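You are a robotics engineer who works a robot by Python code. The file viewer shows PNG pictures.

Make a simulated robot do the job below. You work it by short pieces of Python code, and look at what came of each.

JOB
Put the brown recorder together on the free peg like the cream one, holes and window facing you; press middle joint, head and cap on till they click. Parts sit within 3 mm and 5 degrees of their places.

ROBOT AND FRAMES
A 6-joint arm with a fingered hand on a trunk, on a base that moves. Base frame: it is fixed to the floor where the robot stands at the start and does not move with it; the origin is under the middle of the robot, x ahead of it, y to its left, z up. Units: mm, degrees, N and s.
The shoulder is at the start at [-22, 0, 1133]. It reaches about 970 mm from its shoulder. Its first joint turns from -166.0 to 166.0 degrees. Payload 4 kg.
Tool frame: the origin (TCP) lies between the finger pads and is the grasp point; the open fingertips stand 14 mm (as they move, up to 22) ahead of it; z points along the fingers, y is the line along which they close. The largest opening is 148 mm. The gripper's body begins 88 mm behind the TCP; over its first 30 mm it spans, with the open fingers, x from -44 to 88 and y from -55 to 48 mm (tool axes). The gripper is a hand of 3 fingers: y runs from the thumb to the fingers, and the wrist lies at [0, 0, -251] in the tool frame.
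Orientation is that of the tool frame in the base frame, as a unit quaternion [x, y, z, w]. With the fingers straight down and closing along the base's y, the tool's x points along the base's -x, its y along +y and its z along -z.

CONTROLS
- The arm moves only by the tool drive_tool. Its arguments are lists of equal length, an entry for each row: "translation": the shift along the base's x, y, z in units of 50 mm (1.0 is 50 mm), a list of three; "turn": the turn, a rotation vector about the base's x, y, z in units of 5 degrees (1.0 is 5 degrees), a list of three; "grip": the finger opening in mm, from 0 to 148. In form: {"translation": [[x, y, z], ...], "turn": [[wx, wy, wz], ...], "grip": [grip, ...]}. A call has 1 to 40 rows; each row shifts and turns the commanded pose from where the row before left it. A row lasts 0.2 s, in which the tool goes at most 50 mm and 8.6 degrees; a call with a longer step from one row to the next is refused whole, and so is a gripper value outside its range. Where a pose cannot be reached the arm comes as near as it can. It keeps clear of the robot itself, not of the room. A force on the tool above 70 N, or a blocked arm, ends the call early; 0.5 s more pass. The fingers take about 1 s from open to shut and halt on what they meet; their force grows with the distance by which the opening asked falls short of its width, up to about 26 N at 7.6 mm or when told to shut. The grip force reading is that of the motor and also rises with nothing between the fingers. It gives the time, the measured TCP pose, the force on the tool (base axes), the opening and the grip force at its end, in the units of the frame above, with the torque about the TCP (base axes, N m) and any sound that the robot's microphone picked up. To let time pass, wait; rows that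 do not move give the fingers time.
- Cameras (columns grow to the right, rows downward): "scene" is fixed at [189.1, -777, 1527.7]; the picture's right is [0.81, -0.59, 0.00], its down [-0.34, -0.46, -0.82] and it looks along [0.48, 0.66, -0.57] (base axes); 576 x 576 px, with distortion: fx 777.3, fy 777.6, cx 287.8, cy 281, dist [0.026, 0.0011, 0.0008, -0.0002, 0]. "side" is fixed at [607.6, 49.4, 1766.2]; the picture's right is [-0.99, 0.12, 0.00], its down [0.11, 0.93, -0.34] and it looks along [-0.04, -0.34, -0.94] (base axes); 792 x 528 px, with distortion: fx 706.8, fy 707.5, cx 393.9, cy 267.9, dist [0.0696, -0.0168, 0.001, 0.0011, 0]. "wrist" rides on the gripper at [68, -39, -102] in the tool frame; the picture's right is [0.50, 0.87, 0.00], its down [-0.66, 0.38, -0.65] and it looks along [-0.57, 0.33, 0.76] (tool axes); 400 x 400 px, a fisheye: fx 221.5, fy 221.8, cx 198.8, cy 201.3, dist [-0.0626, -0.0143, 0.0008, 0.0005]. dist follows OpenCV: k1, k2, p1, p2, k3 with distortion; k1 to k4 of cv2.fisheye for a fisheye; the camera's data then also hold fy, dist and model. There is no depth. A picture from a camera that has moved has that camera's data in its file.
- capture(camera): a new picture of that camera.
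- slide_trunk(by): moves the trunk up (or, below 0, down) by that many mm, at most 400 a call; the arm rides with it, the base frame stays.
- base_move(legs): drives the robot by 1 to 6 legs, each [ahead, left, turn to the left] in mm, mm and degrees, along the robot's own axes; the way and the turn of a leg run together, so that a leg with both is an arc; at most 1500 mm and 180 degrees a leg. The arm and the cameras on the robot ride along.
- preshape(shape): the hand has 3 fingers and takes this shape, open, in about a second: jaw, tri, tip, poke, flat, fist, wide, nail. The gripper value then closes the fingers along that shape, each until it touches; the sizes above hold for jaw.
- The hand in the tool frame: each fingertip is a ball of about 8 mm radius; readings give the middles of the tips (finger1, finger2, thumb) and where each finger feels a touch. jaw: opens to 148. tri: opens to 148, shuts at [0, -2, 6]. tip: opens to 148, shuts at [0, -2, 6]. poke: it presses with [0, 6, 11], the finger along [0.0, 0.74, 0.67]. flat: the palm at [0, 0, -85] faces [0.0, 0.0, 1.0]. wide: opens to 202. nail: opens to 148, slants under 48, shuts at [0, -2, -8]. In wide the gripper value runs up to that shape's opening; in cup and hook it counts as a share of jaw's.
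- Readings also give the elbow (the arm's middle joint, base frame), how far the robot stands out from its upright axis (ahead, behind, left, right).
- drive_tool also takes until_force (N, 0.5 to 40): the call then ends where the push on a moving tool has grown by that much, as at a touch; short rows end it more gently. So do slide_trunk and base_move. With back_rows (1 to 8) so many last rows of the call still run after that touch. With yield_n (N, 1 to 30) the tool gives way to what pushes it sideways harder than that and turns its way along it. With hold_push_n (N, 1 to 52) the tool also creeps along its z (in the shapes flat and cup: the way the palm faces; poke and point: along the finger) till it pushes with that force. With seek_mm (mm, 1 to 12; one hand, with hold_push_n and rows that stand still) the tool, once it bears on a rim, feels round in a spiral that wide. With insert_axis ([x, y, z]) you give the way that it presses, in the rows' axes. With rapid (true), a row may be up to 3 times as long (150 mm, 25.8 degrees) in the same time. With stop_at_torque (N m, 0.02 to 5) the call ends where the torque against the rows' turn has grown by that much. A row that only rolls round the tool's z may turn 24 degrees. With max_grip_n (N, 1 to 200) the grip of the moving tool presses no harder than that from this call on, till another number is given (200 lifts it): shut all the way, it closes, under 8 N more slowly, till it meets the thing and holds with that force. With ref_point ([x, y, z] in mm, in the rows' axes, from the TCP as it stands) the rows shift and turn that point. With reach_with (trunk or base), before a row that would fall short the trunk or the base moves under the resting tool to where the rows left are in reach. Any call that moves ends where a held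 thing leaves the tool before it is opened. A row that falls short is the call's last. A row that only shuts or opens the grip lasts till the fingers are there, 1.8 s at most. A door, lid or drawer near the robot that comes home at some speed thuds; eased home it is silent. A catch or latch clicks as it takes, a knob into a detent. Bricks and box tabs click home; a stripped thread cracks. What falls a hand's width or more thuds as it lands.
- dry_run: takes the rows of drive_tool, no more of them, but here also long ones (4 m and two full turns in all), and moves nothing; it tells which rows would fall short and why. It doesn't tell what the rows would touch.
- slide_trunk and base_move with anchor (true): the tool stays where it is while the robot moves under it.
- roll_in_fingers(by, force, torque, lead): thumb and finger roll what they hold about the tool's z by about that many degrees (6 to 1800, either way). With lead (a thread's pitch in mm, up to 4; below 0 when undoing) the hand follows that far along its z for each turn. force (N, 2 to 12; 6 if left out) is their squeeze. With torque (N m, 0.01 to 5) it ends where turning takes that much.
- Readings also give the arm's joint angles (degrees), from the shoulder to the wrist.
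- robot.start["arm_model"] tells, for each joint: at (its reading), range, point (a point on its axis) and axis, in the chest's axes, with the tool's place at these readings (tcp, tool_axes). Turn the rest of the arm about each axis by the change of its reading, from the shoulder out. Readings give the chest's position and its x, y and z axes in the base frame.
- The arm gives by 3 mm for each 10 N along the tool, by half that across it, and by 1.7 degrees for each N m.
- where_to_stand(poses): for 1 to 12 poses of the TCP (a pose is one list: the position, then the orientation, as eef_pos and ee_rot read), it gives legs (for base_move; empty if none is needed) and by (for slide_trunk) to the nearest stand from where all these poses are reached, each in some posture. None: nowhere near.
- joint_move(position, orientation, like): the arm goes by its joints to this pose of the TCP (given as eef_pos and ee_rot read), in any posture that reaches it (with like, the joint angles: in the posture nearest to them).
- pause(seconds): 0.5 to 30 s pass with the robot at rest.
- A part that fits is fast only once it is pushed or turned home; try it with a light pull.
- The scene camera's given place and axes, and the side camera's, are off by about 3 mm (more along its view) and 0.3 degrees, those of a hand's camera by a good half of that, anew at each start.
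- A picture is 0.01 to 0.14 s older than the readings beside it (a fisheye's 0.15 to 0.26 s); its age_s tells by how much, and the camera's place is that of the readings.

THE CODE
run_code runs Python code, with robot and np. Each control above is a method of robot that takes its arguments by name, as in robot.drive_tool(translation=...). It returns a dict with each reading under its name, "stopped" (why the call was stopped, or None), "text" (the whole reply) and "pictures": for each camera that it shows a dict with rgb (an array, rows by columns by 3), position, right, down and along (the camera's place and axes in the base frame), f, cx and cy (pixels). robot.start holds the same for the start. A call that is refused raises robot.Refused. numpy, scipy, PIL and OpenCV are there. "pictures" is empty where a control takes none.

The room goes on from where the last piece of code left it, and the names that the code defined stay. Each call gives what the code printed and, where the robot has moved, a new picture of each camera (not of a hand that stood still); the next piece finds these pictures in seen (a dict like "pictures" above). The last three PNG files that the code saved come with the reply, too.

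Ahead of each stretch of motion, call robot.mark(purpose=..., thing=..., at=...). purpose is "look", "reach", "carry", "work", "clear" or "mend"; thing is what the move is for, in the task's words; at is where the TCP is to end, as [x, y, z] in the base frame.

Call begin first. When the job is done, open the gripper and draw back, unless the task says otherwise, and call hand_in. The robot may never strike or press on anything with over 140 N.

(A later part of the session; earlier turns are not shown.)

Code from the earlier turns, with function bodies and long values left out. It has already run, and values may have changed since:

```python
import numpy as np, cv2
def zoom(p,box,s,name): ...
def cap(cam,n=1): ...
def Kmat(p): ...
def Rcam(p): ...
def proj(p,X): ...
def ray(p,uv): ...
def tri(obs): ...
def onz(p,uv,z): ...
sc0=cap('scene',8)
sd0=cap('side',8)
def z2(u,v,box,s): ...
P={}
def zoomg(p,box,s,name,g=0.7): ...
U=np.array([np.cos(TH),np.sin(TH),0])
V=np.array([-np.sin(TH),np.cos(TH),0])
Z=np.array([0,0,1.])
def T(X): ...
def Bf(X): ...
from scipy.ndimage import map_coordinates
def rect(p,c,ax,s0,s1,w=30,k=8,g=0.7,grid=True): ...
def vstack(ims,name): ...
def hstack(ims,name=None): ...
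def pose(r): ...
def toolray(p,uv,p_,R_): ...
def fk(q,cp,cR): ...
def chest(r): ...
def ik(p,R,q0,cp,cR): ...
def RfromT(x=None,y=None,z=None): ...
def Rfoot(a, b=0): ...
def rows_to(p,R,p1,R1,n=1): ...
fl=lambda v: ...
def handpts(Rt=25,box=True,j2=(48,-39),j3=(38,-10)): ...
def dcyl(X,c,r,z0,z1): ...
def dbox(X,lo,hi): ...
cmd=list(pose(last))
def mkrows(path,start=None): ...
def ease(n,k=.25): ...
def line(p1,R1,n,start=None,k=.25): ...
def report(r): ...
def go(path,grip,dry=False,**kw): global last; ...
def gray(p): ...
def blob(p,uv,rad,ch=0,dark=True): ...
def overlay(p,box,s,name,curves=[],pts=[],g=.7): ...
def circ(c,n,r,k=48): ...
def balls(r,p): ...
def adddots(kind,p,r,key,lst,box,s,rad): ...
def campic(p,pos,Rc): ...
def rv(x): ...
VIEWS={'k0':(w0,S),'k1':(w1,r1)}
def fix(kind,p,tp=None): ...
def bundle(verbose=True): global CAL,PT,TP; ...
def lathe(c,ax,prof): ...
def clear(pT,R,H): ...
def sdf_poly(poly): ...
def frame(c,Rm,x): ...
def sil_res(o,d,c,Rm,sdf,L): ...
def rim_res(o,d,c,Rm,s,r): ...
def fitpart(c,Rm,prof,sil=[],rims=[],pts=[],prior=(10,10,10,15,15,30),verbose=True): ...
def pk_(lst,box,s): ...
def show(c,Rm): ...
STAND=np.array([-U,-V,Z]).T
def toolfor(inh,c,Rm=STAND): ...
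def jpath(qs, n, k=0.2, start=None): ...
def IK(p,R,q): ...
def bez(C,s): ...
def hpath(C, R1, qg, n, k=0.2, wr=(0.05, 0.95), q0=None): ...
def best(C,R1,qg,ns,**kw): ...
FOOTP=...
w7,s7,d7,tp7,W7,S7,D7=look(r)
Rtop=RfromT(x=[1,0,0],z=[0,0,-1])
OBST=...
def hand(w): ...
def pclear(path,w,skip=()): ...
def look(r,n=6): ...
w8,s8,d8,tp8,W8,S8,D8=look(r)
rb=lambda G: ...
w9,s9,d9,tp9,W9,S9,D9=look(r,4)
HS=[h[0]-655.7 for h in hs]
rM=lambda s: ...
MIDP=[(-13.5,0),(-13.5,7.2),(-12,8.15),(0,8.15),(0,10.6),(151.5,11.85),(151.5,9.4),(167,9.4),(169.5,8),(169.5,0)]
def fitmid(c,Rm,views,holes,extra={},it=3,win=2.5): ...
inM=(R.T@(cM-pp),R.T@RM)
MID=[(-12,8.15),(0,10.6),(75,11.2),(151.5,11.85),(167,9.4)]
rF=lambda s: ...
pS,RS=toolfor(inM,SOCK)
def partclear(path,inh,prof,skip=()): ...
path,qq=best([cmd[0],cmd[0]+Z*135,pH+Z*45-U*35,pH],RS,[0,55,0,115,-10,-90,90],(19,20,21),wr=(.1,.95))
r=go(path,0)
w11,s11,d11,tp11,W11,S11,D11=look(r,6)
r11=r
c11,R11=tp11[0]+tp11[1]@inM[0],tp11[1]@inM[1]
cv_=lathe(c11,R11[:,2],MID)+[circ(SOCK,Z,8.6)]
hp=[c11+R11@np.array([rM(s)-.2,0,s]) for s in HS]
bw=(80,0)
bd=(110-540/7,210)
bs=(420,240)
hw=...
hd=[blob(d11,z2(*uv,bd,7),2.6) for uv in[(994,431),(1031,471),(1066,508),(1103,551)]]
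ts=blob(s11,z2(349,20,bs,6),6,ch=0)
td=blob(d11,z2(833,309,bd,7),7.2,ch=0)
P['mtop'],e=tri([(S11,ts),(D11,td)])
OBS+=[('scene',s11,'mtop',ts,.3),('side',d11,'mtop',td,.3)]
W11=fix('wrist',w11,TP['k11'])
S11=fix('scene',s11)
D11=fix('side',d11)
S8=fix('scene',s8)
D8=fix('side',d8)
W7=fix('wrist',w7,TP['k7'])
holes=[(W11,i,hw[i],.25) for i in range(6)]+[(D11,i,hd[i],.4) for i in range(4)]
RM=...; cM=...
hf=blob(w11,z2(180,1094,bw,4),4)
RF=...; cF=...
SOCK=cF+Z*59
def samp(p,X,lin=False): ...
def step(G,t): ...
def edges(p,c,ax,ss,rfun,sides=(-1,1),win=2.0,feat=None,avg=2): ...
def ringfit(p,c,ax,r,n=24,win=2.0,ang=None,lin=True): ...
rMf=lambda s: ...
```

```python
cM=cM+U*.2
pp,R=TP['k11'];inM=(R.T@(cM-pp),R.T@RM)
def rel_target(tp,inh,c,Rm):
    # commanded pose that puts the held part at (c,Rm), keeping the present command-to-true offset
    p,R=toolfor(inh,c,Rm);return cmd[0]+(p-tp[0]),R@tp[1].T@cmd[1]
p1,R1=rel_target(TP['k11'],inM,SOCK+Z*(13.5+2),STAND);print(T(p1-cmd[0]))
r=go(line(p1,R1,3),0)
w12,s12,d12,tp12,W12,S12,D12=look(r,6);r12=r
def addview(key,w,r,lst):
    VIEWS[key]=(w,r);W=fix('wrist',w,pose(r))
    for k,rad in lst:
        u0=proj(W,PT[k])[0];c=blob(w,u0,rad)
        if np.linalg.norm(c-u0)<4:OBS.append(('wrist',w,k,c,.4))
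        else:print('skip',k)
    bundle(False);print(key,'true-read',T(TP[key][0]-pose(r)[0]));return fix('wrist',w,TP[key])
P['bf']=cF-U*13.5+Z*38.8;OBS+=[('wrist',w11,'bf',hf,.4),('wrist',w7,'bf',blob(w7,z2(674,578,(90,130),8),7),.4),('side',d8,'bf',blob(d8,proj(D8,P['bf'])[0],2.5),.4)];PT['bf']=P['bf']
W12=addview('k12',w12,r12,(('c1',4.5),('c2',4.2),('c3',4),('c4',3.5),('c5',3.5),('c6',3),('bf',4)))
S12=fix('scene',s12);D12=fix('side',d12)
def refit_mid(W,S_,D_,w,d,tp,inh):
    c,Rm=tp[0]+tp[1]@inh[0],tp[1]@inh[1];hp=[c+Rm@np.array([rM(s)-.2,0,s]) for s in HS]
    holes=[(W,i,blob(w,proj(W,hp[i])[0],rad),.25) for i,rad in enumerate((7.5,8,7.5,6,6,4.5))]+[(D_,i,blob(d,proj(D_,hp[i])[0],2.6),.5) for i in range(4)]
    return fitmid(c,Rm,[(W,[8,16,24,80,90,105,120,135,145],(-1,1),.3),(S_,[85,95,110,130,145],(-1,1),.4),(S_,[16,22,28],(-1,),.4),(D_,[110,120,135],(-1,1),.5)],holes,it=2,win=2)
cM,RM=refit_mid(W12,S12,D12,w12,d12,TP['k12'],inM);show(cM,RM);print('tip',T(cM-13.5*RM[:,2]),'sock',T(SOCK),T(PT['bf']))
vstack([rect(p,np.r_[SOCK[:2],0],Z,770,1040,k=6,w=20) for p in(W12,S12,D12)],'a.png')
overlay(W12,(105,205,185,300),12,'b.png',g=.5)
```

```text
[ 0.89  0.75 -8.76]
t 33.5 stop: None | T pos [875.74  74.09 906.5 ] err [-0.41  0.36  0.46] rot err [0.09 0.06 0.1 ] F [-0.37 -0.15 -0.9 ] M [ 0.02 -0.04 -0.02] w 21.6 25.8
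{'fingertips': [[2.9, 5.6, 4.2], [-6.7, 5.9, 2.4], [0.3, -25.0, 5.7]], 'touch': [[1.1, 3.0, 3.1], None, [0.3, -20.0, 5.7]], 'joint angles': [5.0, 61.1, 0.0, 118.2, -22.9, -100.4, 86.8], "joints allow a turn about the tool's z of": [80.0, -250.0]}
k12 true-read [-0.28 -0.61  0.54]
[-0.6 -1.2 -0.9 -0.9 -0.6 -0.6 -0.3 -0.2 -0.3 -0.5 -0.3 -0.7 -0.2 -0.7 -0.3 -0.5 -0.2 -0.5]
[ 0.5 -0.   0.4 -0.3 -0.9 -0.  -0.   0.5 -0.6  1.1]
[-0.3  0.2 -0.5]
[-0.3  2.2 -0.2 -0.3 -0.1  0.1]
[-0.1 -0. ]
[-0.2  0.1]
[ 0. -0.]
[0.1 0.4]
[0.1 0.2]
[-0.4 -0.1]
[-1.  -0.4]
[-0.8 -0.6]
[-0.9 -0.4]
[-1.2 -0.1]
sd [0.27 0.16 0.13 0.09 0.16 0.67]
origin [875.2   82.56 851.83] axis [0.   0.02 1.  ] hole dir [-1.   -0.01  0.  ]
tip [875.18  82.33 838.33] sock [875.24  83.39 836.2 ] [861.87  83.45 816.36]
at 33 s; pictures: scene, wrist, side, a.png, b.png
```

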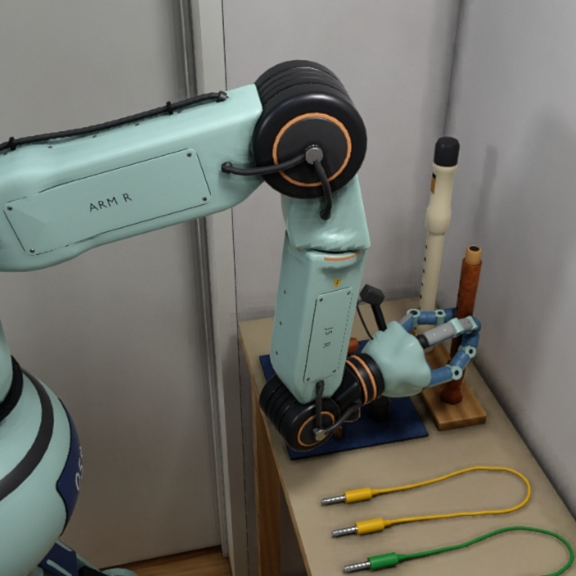

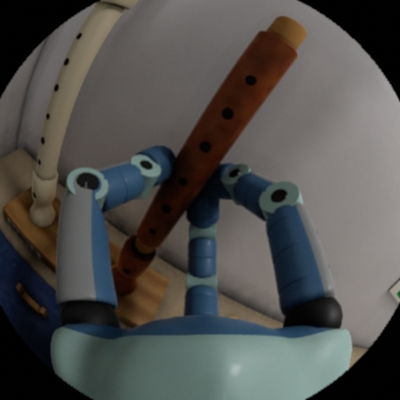

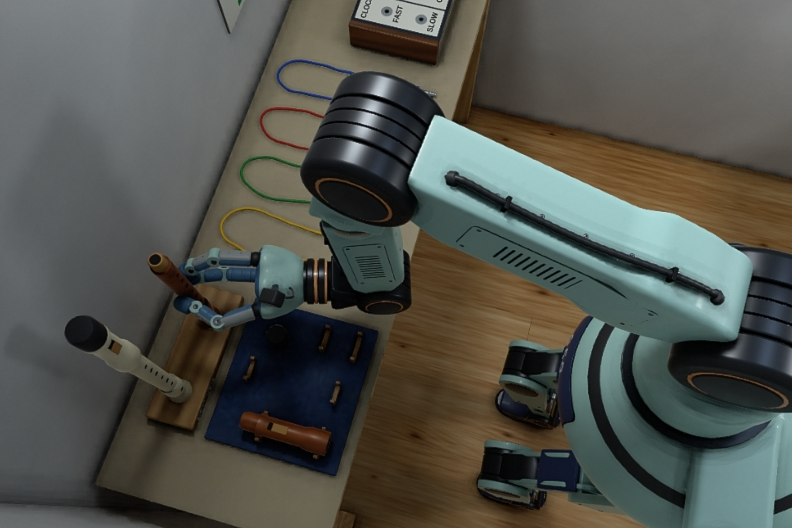

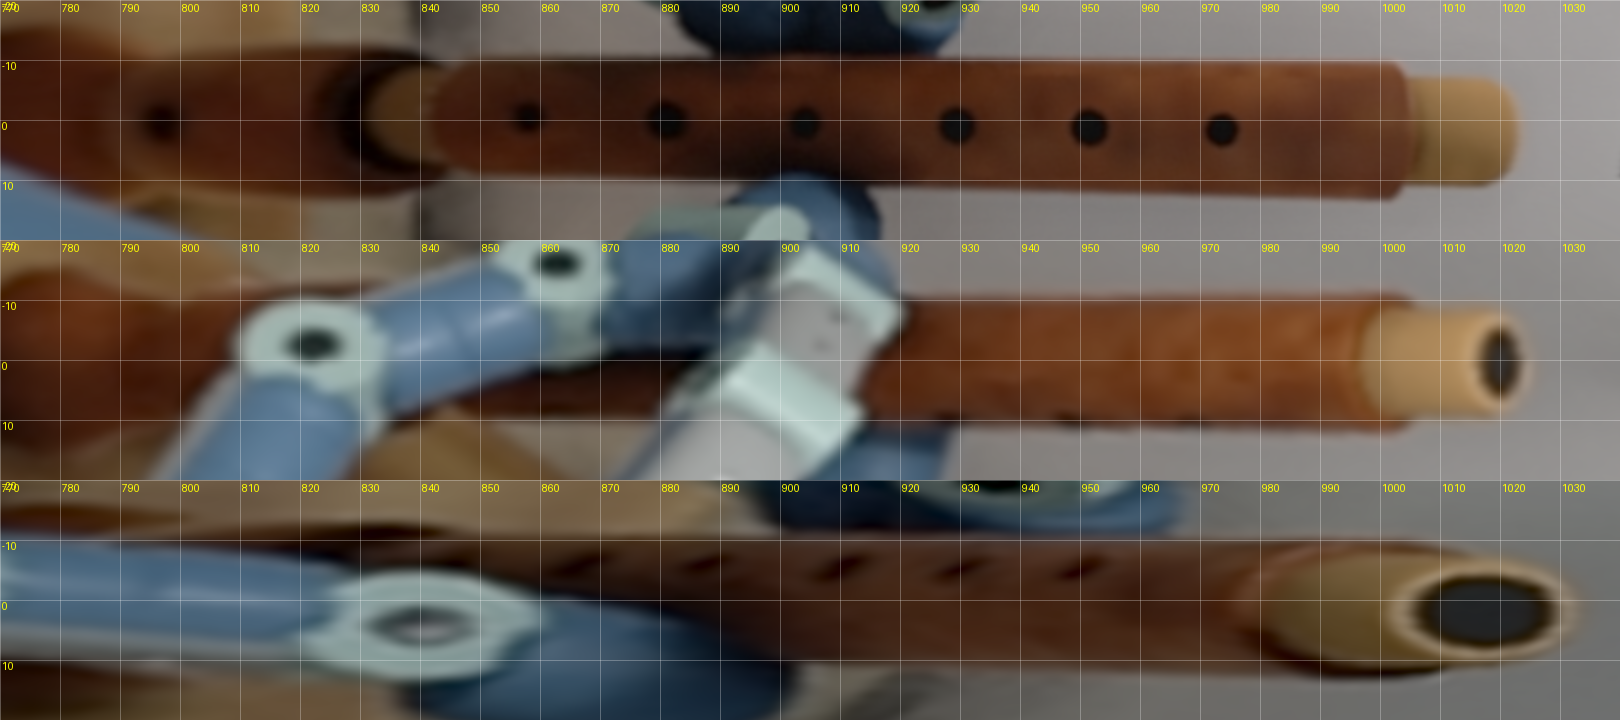

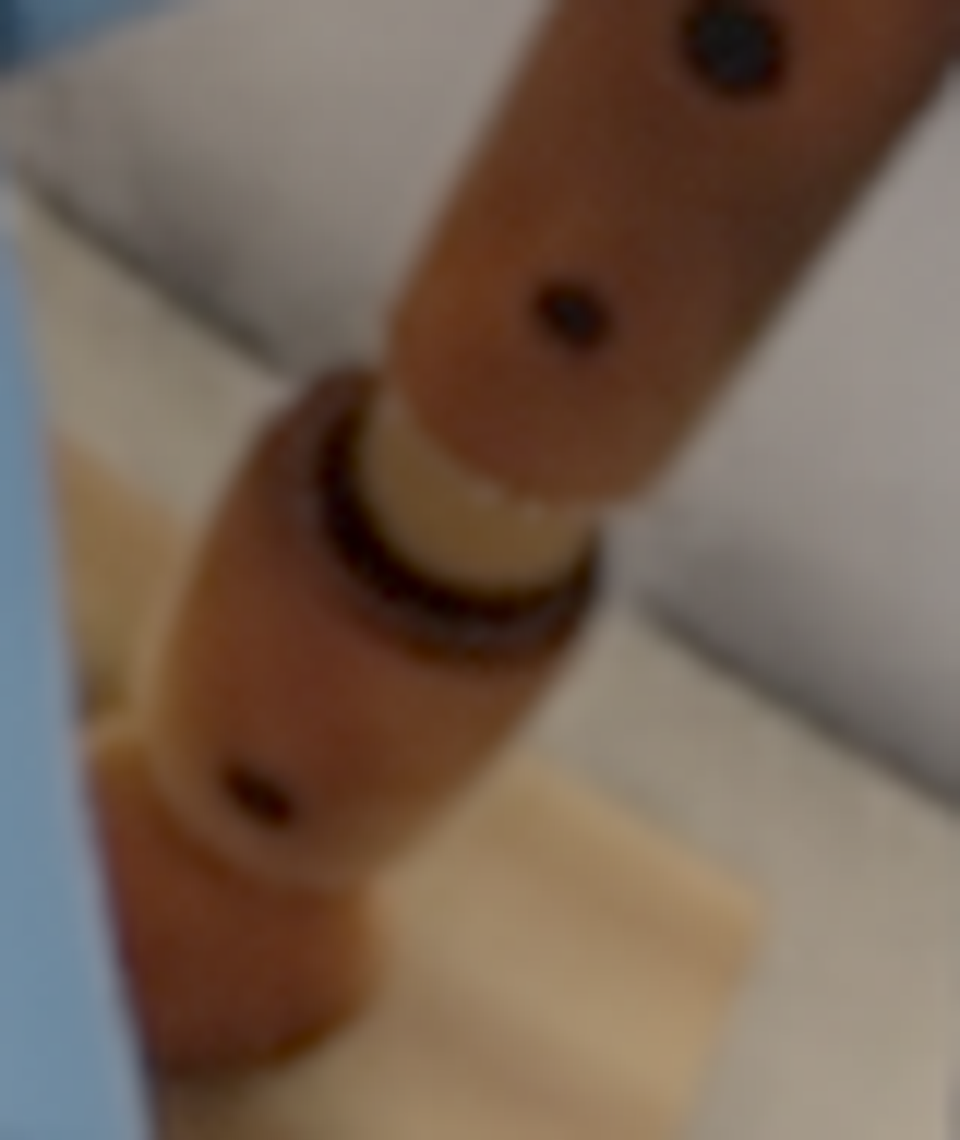

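```python
pp,R=TP['k12'];inM=(R.T@(cM-pp),R.T@RM)
p1,R1=rel_target(TP['k12'],inM,SOCK+Z*(13.5+1),STAND);print(T(p1-cmd[0]))
robot.mark(purpose='work',thing='middle joint',at=fl(p1-Z*14.5))
path=[(p1,R1)]+[(p1-Z*d,R1) for d in(2,4.5,7,9.5,12,14.5,16.5)]
r=go(path,0,until_force=7)
w13,s13,d13,tp13,W13,S13,D13=look(r,6);r13=r
cM,RM=refit_mid(W13,S13,D13,w13,d13,tp13,inM);show(cM,RM)
vstack([rect(p,np.r_[SOCK[:2],0],Z,770,1040,k=6,w=20) for p in(W13,S13,D13)],'a.png')
overlay(W13,(105,205,185,300),12,'b.png',g=.5)
```

```text
[-0.08 -0.13 -1.29]
t 35.5 stop: stopped in row 8: the force on the tool changed by as much as was asked; the commanded pose now lies on the row's line, as far along as the tool got | T pos [875.64  73.29 894.8 ] err [-0.42 -0.31  6.55] rot err [ 0.2  -0.01  0.1 ] F [ 0.86  0.79 -0.6 ] M [ 0.05  0.02 -0.04] w 22.7 25.7
{'fingertips': [[3.6, 5.6, 5.1], [-6.4, 6.2, 2.1], [0.0, -24.4, 4.8]], 'touch': [[2.3, 3.4, 3.9], None, [-0.1, -20.8, 4.7]], 'joint angles': [4.6, 63.3, 0.0, 116.6, -22.1, -101.6, 87.5], "joints allow a turn about the tool's z of": [80.0, -260.0], 'stopped in row 8': "the force on the tool changed by as much as was asked; the commanded pose now lies on the row's line, as far along as the tool got"}
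time: 35.5
eef_pos: [836.1, -270.3, 894.8]
ee_rot: [0.676, -0.03, 0.735, 0.037]
wrist_force: [1.1, 0.4, -0.6]
torque: [0.05, 0.0, -0.04]
gripper_width: 22.7
gripper_force: 25.7
shape: jaw
fingertips: [[3.6, 5.6, 5.1], [-6.4, 6.2, 2.1], [0.0, -24.4, 4.8]]
touch: [[2.3, 3.4, 3.9], -, [-0.1, -20.8, 4.7]]
joint angles: [4.6, 63.3, 0.0, 116.6, -22.1, -101.6, 87.5]
elbow: [592.3, -246.6, 1222.5]
joints allow a turn about the tool's z of: [80.0, -260.0]
trunk travel left (down, up): [-282.0, 35.0]
robot x, y, heading: [285.6, -89.7, -22.4]
stands out: [594.0, 273.0, 359.0, 260.0]
chest position: [240.0, -67.7, 1135.3]
chest axes: [[0.9157, -0.382, -0.1248], [0.385, 0.9229, -0.0001], [0.1152, -0.048, 0.9922]]
stopped in row 8: the force on the tool changed by as much as was asked; the commanded pose now lies on the row's line, as far along as the tool got
[-1.6 -1.5 -1.1 -1.1 -0.6 -0.6 -0.6 -0.2 -0.5 -0.5 -0.5 -0.5 -0.3 -0.5 -0.5 -0.5 -0.4 -0.5]
[-0.1 -0.4 -0.2 -0.4  0.2 -0.2 -0.6  0.3 -0.2  0.6]
[-0.3  0.   2.8]
[-0.3  2.2  0.1 -1.1  0.1 -0.3]
[-0.2 -0.3]
[-0.3 -0.1]
[-0.  -0.1]
[-0.   0.2]
[-0.2  0.3]
[-0.6  0.4]
[-0.6 -1.3]
[-0.6 -1. ]
[-0.6 -0.7]
[-0.8 -0.7]
sd [0.29 0.18 0.13 0.1  0.16 0.72]
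origin [875.34  83.21 840.24] axis [-0.01  0.01  1.  ] hole dir [-1.   -0.01 -0.01]
at 36 s; pictures: scene, wrist, side, a.png, b.png
```

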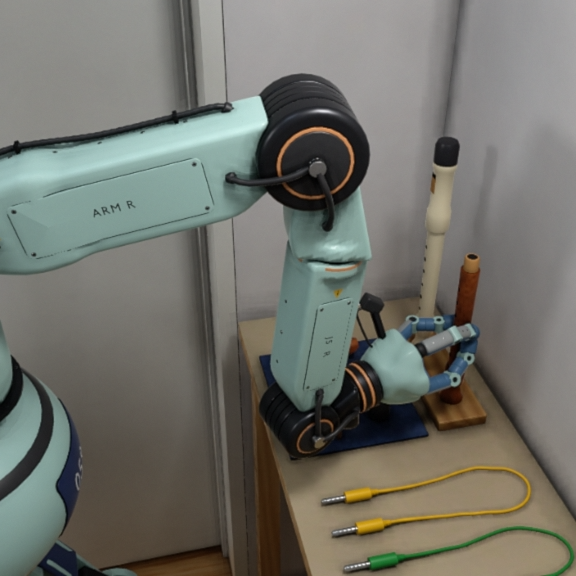

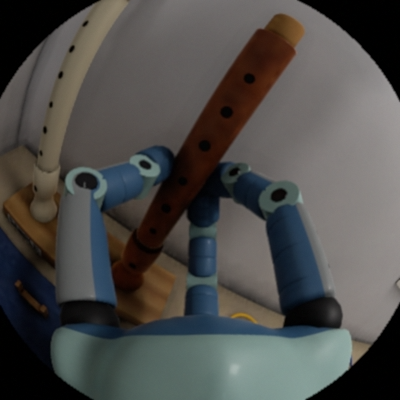

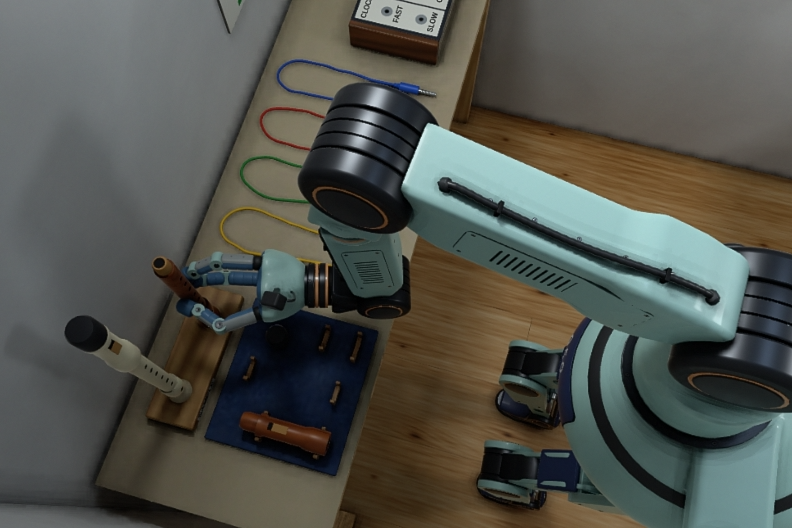

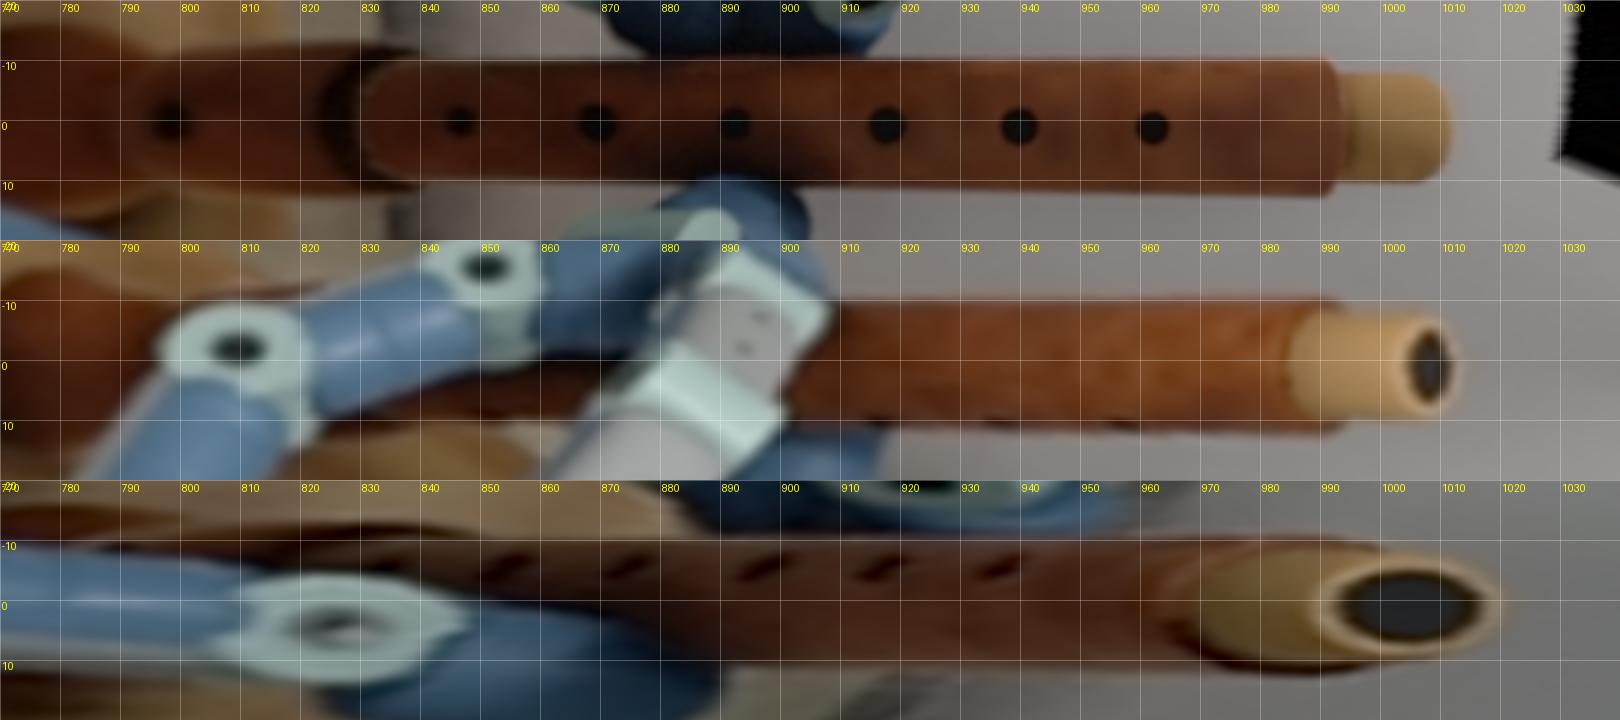

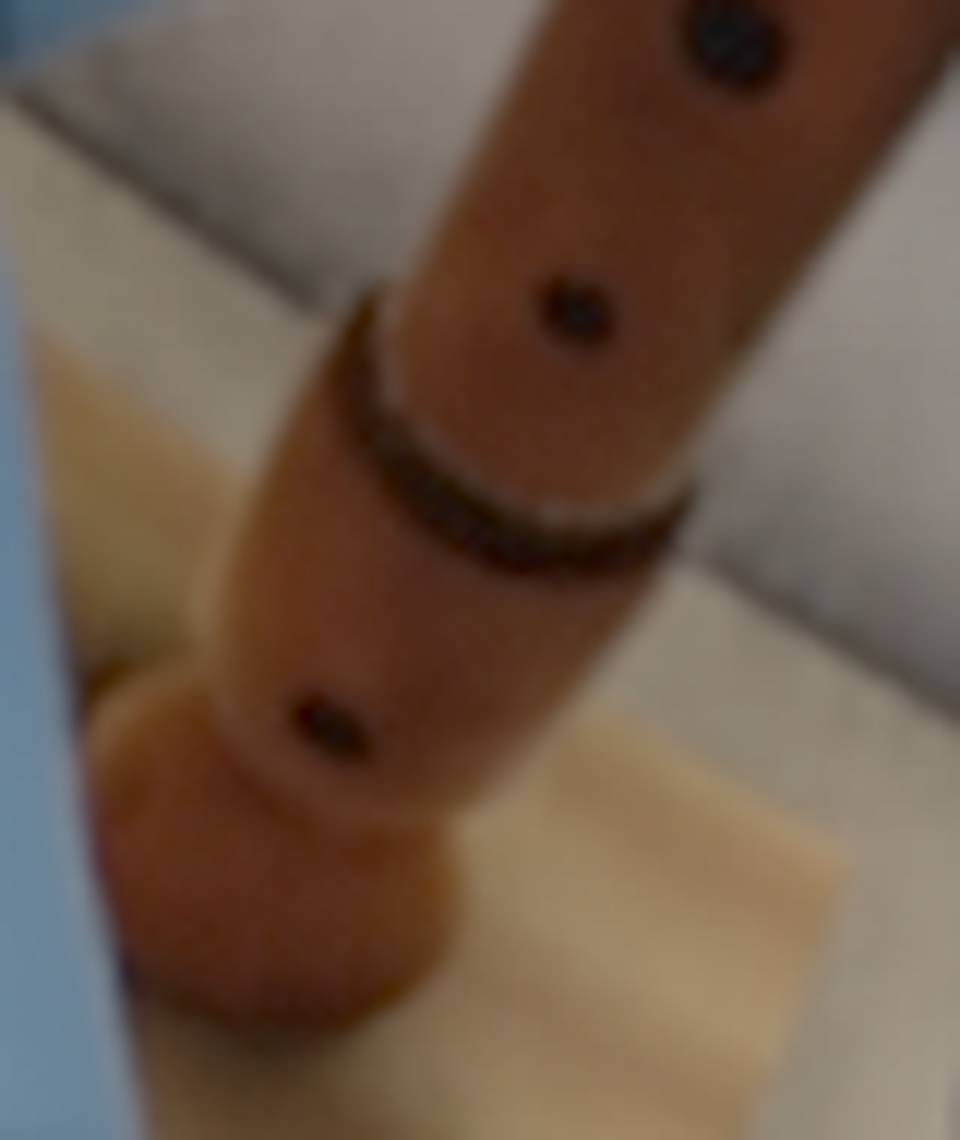

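```python
p1,R1=cmd[0].copy(),cmd[1].copy()
r=go([(p1-Z*d,R1) for d in np.arange(1.5,12.1,1.5)],0,until_force=28)
print(r['text'])
w14,s14,d14,tp14,W14,S14,D14=look(r,6);r14=r
cM,RM=refit_mid(W14,S14,D14,w14,d14,tp14,inM);show(cM,RM)
vstack([rect(p,np.r_[SOCK[:2],0],Z,770,1040,k=6,w=20) for p in(W14,S14,D14)],'a.png')
overlay(W14,(105,205,185,300),12,'b.png',g=.5)
```

```text
t 37.4 stop: None | T pos [875.39  72.86 888.6 ] err [-0.25 -0.43  5.8 ] rot err [ 0.4  -0.37 -0.07] F [-0.39  2.22 12.1 ] M [ 0.3   0.02 -0.01] w 22.1 26.3
{'fingertips': [[5.0, 4.9, 5.2], [-4.7, 4.8, 1.2], [0.0, -24.4, 4.8]], 'touch': [[1.9, 1.9, 5.0], None, [0.3, -20.7, 5.3]], 'joint angles': [4.7, 64.8, 0.0, 115.4, -22.2, -102.3, 87.7], "joints allow a turn about the tool's z of": [80.0, -260.0], 'heard': 'snap'}
time: 37.4
eef_pos: [835.7, -270.6, 888.6]
ee_rot: [0.673, -0.032, 0.738, 0.036]
wrist_force: [0.5, 2.2, 12.1]
torque: [0.28, -0.1, -0.01]
gripper_width: 22.1
gripper_force: 26.3
shape: jaw
fingertips: [[5.0, 4.9, 5.2], [-4.7, 4.8, 1.2], [0.0, -24.4, 4.8]]
touch: [[1.9, 1.9, 5.0], -, [0.3, -20.7, 5.3]]
joint angles: [4.7, 64.8, 0.0, 115.4, -22.2, -102.3, 87.7]
elbow: [596.7, -245.1, 1212.3]
joints allow a turn about the tool's z of: [80.0, -260.0]
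trunk travel left (down, up): [-282.0, 35.0]
robot x, y, heading: [285.6, -89.7, -22.4]
stands out: [595.0, 273.0, 359.0, 260.0]
chest position: [240.5, -66.1, 1136.2]
chest axes: [[0.9158, -0.382, -0.1238], [0.385, 0.9229, -0.0001], [0.1143, -0.0476, 0.9923]]
heard: snap
[-1.4 -1.5 -0.7 -0.8 -0.3 -0.6 -0.3 -0.3 -0.2 -0.8 -0.4 -0.9 -0.3 -1.1 -0.2 -1.  -0.1 -0.9]
[-0.5  0.1 -0.5  0.   0.   0.  -0.4  0.4  0.   0.5]
[-0.9 -1.8  2.4]
[-2.   2.7 -1.2  0.2 -1.2 -2.3]
[0.2 0.2]
[0.2 0.4]
[0.2 0.2]
[0.3 0.4]
[0.7 0.1]
[ 0.1 -0.7]
[-1.3  0.6]
[-1.1  0.8]
[-0.8  0.4]
[-0.9  0.8]
sd [0.35 0.18 0.13 0.1  0.2  0.71]
origin [875.1   83.47 835.32] axis [0. 0. 1.] hole dir [-1.   -0.01  0.  ]
at 37 s; pictures: scene, wrist, side, a.png, b.png
```

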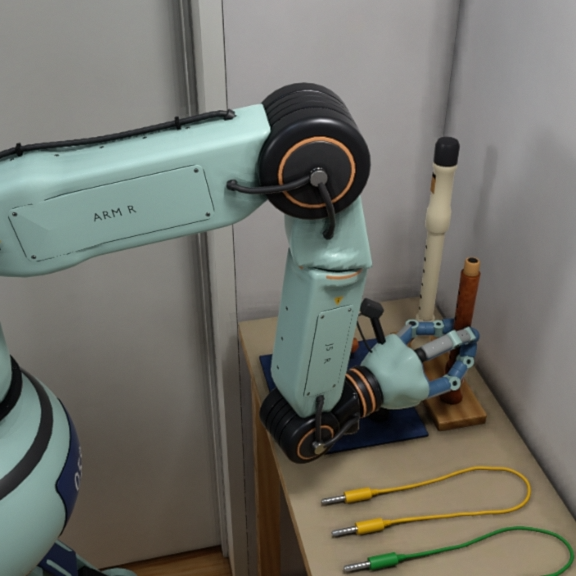

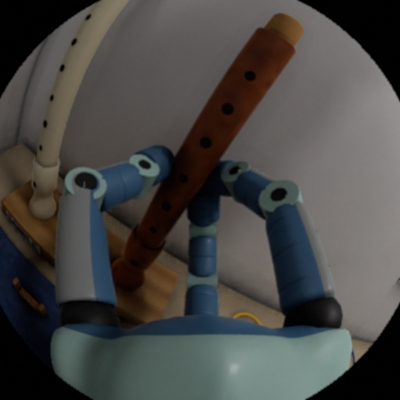

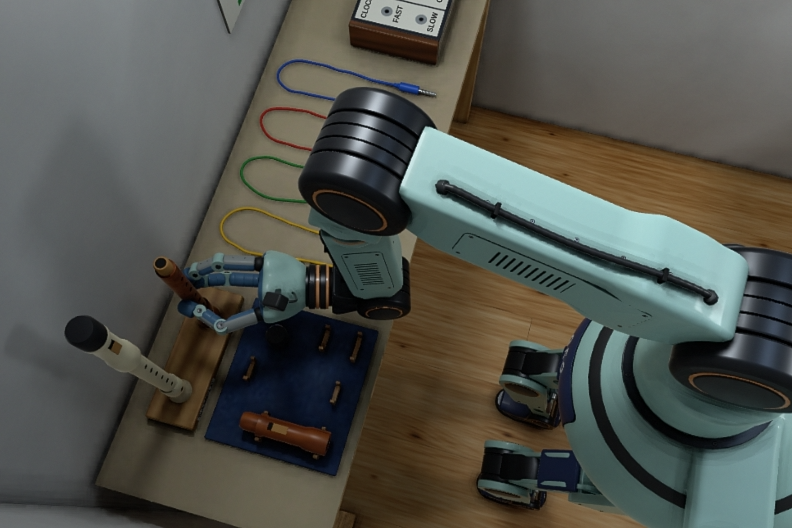

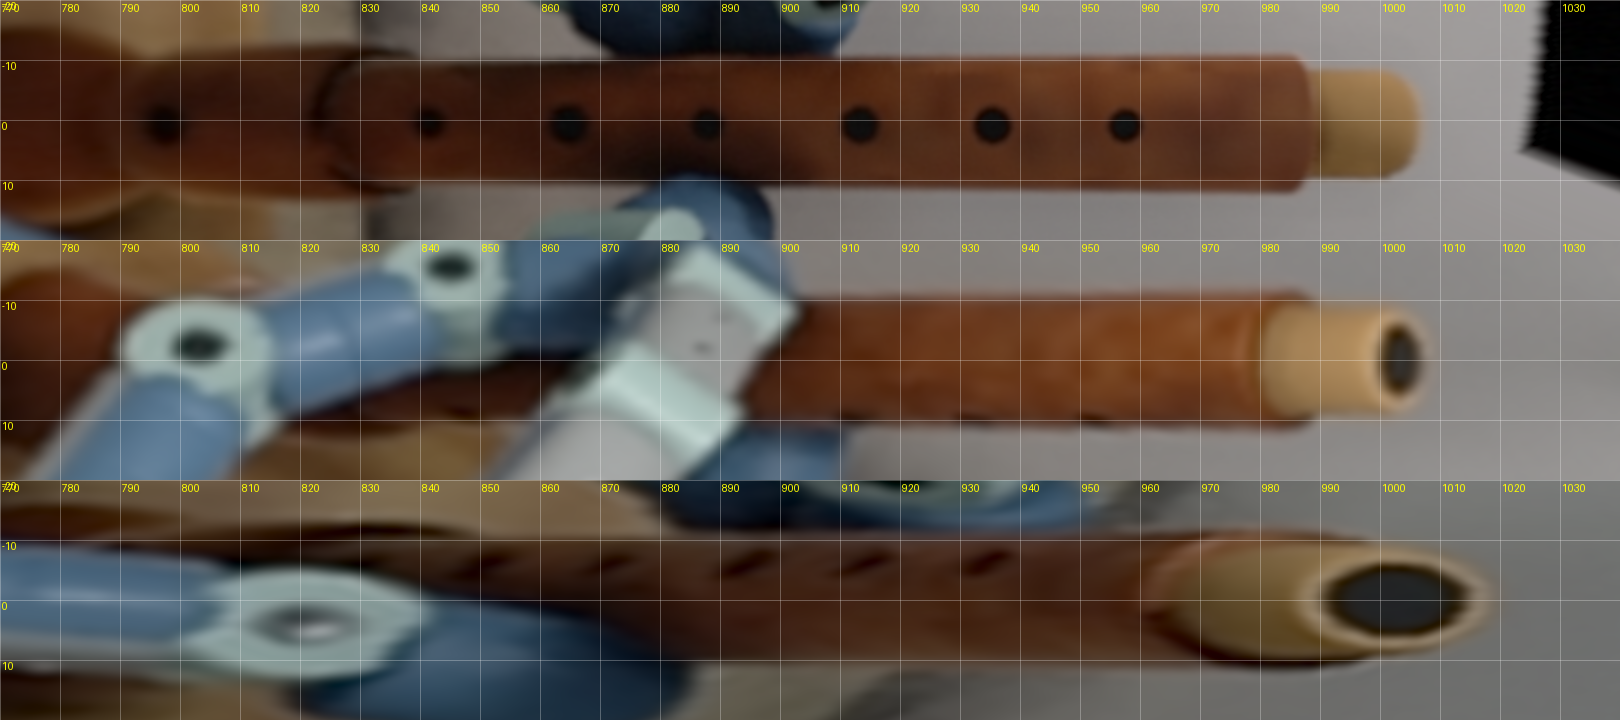

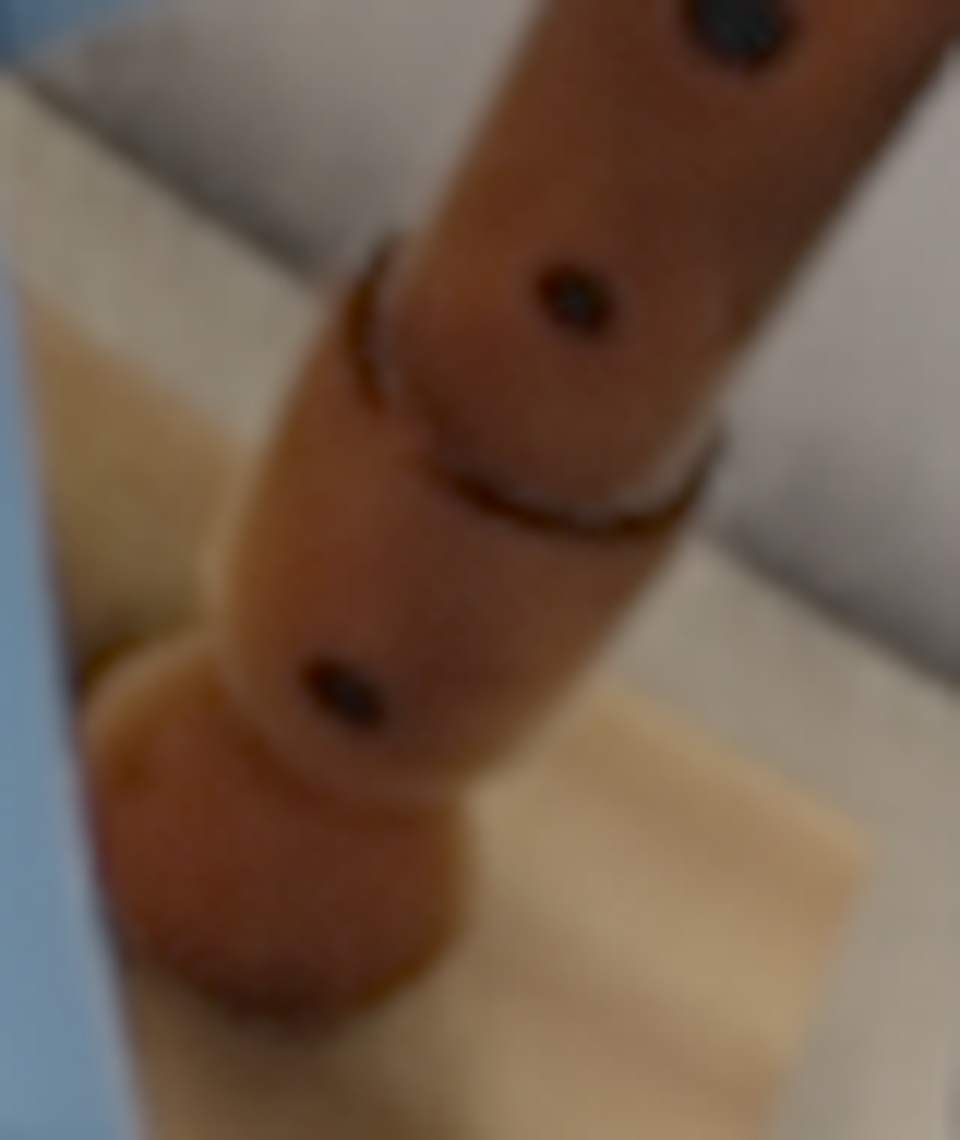

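```python
robot.mark(purpose='clear',thing='middle joint',at=fl(cmd[0]+Z*5))
p1,R1=cmd[0]+Z*5,cmd[1].copy()
r=go([(p1,R1)]*2,[0,60])
w15,s15,d15,tp15,W15,S15,D15=look(r,6);r15=r
vstack([rect(p,np.r_[SOCK[:2],0],Z,770,1040,k=6,w=20) for p in(W15,S15,D15)],'a.png')
```

```text
t 39.0 stop: None | T pos [875.44  72.99 888.5 ] err [-0.2 -0.3  0.7] rot err [-0.07 -0.03 -0.08] F [-0.26  0.11 -0.2 ] M [-0.01 -0.   -0.02] w 59.8 0.0
{'fingertips': [[32.9, 18.7, 6.1], [-32.4, 19.3, 6.1], [-0.1, -38.5, 6.5]], 'joint angles': [4.8, 64.3, 0.0, 115.8, -22.2, -101.8, 87.3], "joints allow a turn about the tool's z of": [80.0, -260.0]}
at 39 s; pictures: scene, wrist, side, a.png
```

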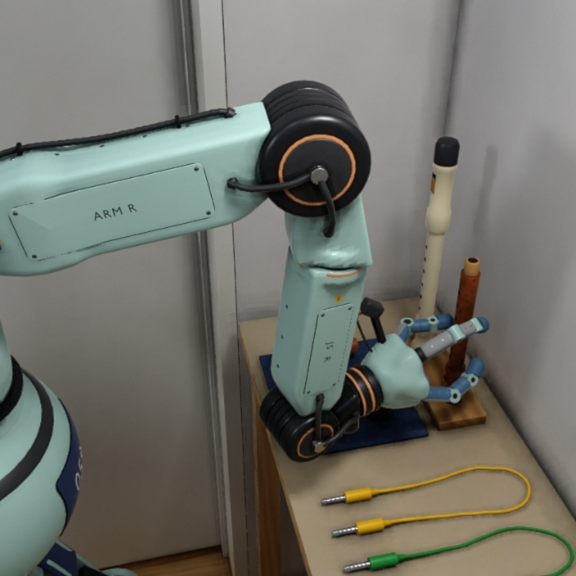

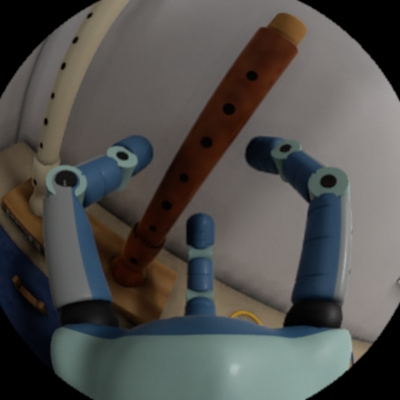

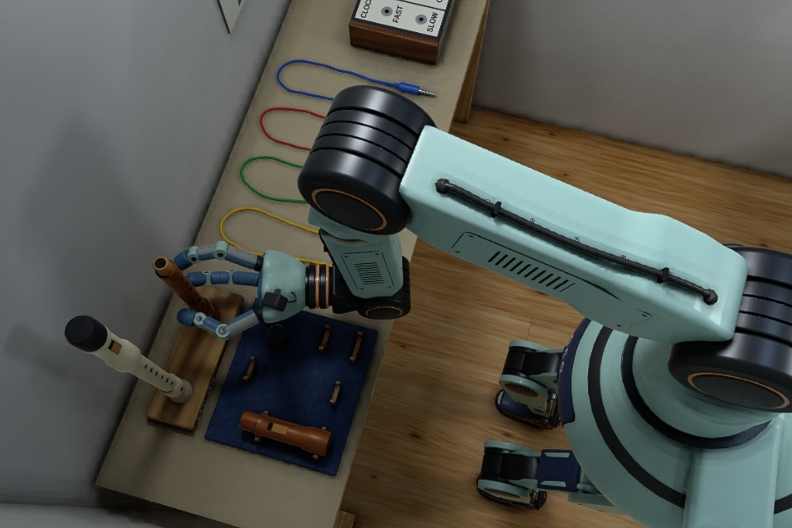

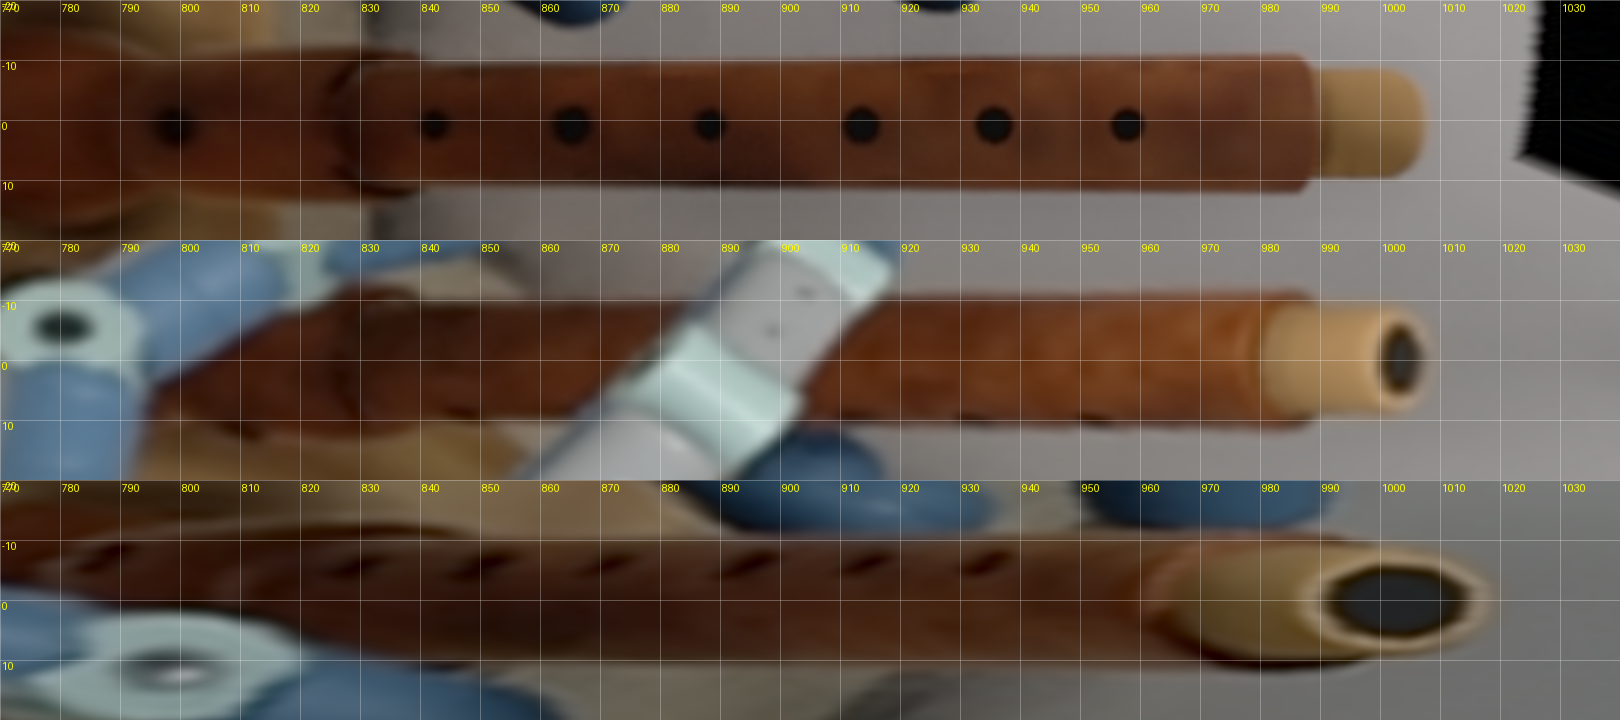

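```python
W15=addview('k15',w15,r15,(('c1',4.5),('c2',4.2),('c3',4),('c4',3.5),('c5',3.5),('c6',3)))
S15=fix('scene',s15);D15=fix('side',d15)
cM,RM=refit_mid(W15,S15,D15,w15,d15,(np.zeros(3),np.eye(3)),(cM,RM));show(cM,RM)
SC=fix('scene',sc0);SD=fix('side',sd0);W8=fix('wrist',w8,TP['k8']);W9=fix('wrist',w9,TP['k9'])
wn=T(PT['win']);print(wn,T(PT['h3']));headO=np.array([655,wn[1],788.9])
vstack([rect(p,Bf(headO),U,-15,140,k=8,w=21) for p in(W8,W9,SC,SD)],'a.png')
OBST['own']=lambda X:dcyl(X,(875.3,83.4),13,750,1004);del OBST['mid']
```

```text
k15 true-read [ 0.29 -0.18  0.1 ]
[-1.3 -1.  -0.6 -1.  -0.3 -0.7 -0.3 -0.7 -0.1 -0.3 -0.2 -0.5 -0.2 -0.9 -0.2 -0.8 -0.  -0.8]
[-0.2 -0.  -0.2  0.3  0.1  0.2 -0.6  0.6 -0.1  0.8]
[-0.2 -0.3 -0.4]
[-1.7  0.1 -0.7  0.9 -0.2  0.3]
[0.  0.3]
[0.  0.3]
[0.3 0.2]
[-0.   0.4]
[ 0.4 -0.1]
[ 0.2 -0.4]
[-1.  -0.1]
[-1.2  0.1]
[-1.   0.7]
[-1.5  0.5]
sd [0.27 0.16 0.13 0.09 0.16 0.68]
origin [875.77  83.66 835.81] axis [-0.  0.  1.] hole dir [-1.   -0.02 -0.  ]
[735.53 206.91 801.7 ] [736.71 137.35 799.69]
at 39 s; pictures: a.png
```

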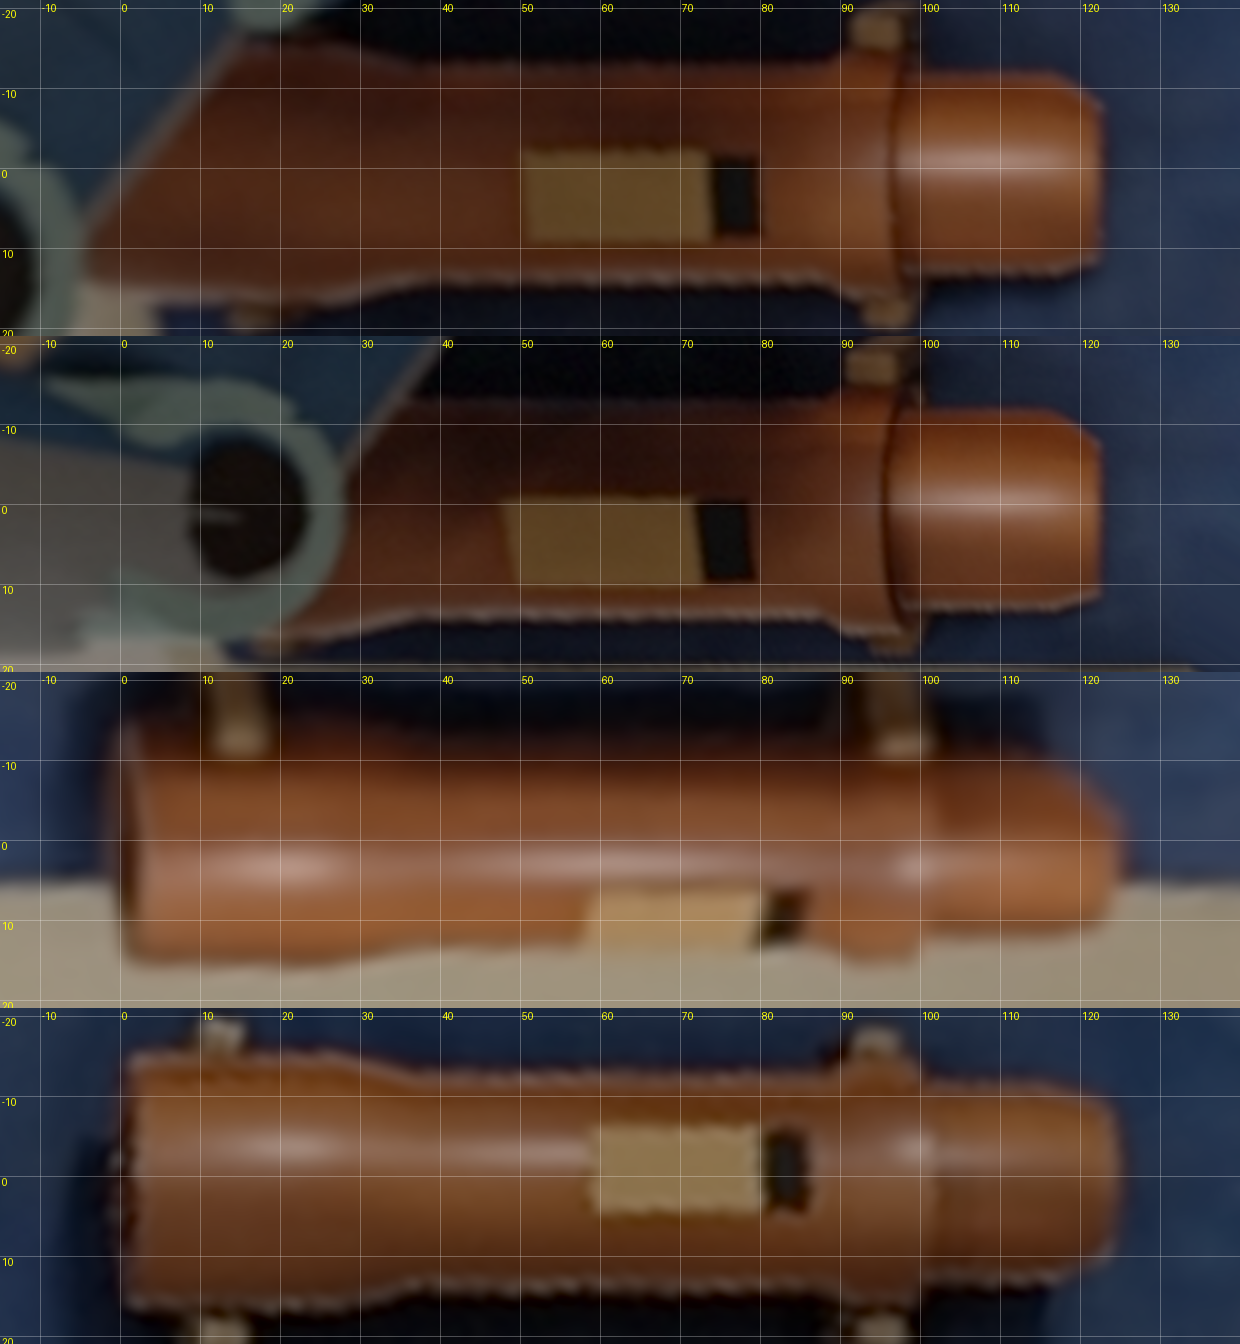

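```python
headO=np.array([655,207.5,788.8]);pkH=headO+[52.5,0,0]-T(Rtop@np.array([0,-12.5,6]));print(pkH)
pre=Bf(pkH+[0,0,40])
path,qq=best([cmd[0],cmd[0]-cmd[1][:,2]*95+Z*12,pre+Z*85+U*10-V*15,pre],Rtop,[-20,35,0,110,-5,25,110],(19,20,21),wr=(.08,.95))
for (p,R),q in zip(path,qq):print(T(p),q)
cl=pclear(path,64);print(cl);print(pclear([(Bf(pkH),Rtop)],64))
go(path,64,dry=True)
if min(v[0] for v in cl.values())>4:
    robot.mark(purpose='reach',thing='head joint',at=fl(Bf(pkH)))
    r=go(path,64)
    w16,s16,d16,tp16,W16,S16,D16=look(r,6);r16=r
    HEAD=[(0,15.8),(26,16),(36,13.5),(87,13.6),(93,16),(99,16),(99,12.5),(116,12.5)]
    overlay(W16,(0,0,400,400),3,'a.png',lathe(Bf(headO),U,HEAD),[PT['win']])
```

```text
[707.5 195.  794.8]
[870.16  71.78 888.08] [   4.85   63.75    0.    117.43  -22.22 -101.97   87.37]
[858.67  69.83 888.83] [   5.13   62.63    0.    120.27  -22.22 -101.97   87.37]
[842.33  69.89 890.22] [   5.24   60.45    0.    124.6   -22.08 -100.89   87.62]
[826.02  73.21 891.84] [  4.93  56.24   0.   129.82 -21.47 -96.07  88.71]
[812.41  78.45 893.2 ] [  4.19  51.39   0.   134.09 -20.59 -89.19  90.28]
[800.22  85.04 894.29] [  3.02  46.25   0.   137.32 -19.53 -80.87  92.17]
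[788.91  92.75 895.05] [  1.38  41.07   0.   139.48 -18.32 -71.41  94.32]
[778.32 101.37 895.4 ] [ -0.68  36.14   0.   140.53 -17.   -61.07  96.67]
[768.38 110.71 895.22] [ -3.1   31.75   0.   140.49 -15.61 -50.13  99.16]
[759.1  120.54 894.42] [ -5.74  28.19   0.   139.41 -14.17 -38.9  101.71]
[750.48 130.64 892.88] [ -8.42  25.68   0.   137.35 -12.74 -27.67 104.26]
[742.49 140.85 890.47] [-11.02  24.33   0.   134.43 -11.34 -16.69 106.76]
[735.07 151.07 887.  ] [-13.42  24.14   0.   130.81  -9.99  -6.13 109.16]
[728.14 161.3  882.16] [-15.58  25.06   0.   126.61  -8.72   3.84 111.42]
[721.59 171.56 875.29] [-17.47  27.01   0.   122.03  -7.55  13.   113.51]
[715.29 181.94 864.87] [-19.13  29.93   0.   117.4   -6.55  20.83 115.28]
[710.71 189.73 852.07] [-20.2   32.72   0.   114.45  -6.07  24.62 116.15]
[708.32 193.72 840.73] [-20.69  34.57   0.   113.45  -6.03  24.93 116.22]
[707.5 195.  834.8] [-20.83  35.5    0.   112.99  -6.03  24.93 116.22]
{'cap': (42.7, 0), 'head': (19.4, 18), 'table': (35.5, 0), 'stand': (46.9, 0), 'cream': (55.5, 0), 'own': (8.6, 0), 'wall': (52.9, 0), 'lwall': (95.0, 18)}
{'cap': (61.8, 0), 'head': (2.5, 0), 'table': (15.8, 0), 'stand': (83.4, 0), 'cream': (70.2, 0), 'own': (119.1, 0), 'wall': (148.5, 0), 'lwall': (95.0, 0)}
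19 rows, max step 16.721211541563928 6.826611882464837 every row is in reach
fingertips at the last pose, as now bent (base frame): [[751.0, -124.0, 830.0], [691.0, -99.0, 830.0], [742.0, -58.0, 830.0]]
t 43.0 stop: None | T pos [707.69 193.38 835.2 ] err [ 0.19 -1.62  0.4 ] rot err [-0.11 -0.02  0.21] F [-0.28 -0.12  0.4 ] M [ 0.04 -0.02  0.05] w 63.8 0.1
{'fingertips': [[35.3, 19.8, 6.6], [-34.7, 20.0, 6.1], [0.4, -39.8, 5.8]], 'joint angles': [-20.7, 35.6, 0.0, 113.0, -6.3, 24.9, 116.2], "joints allow a turn about the tool's z of": [50.0, -290.0]}
at 43 s; pictures: scene, wrist, side, a.png
```

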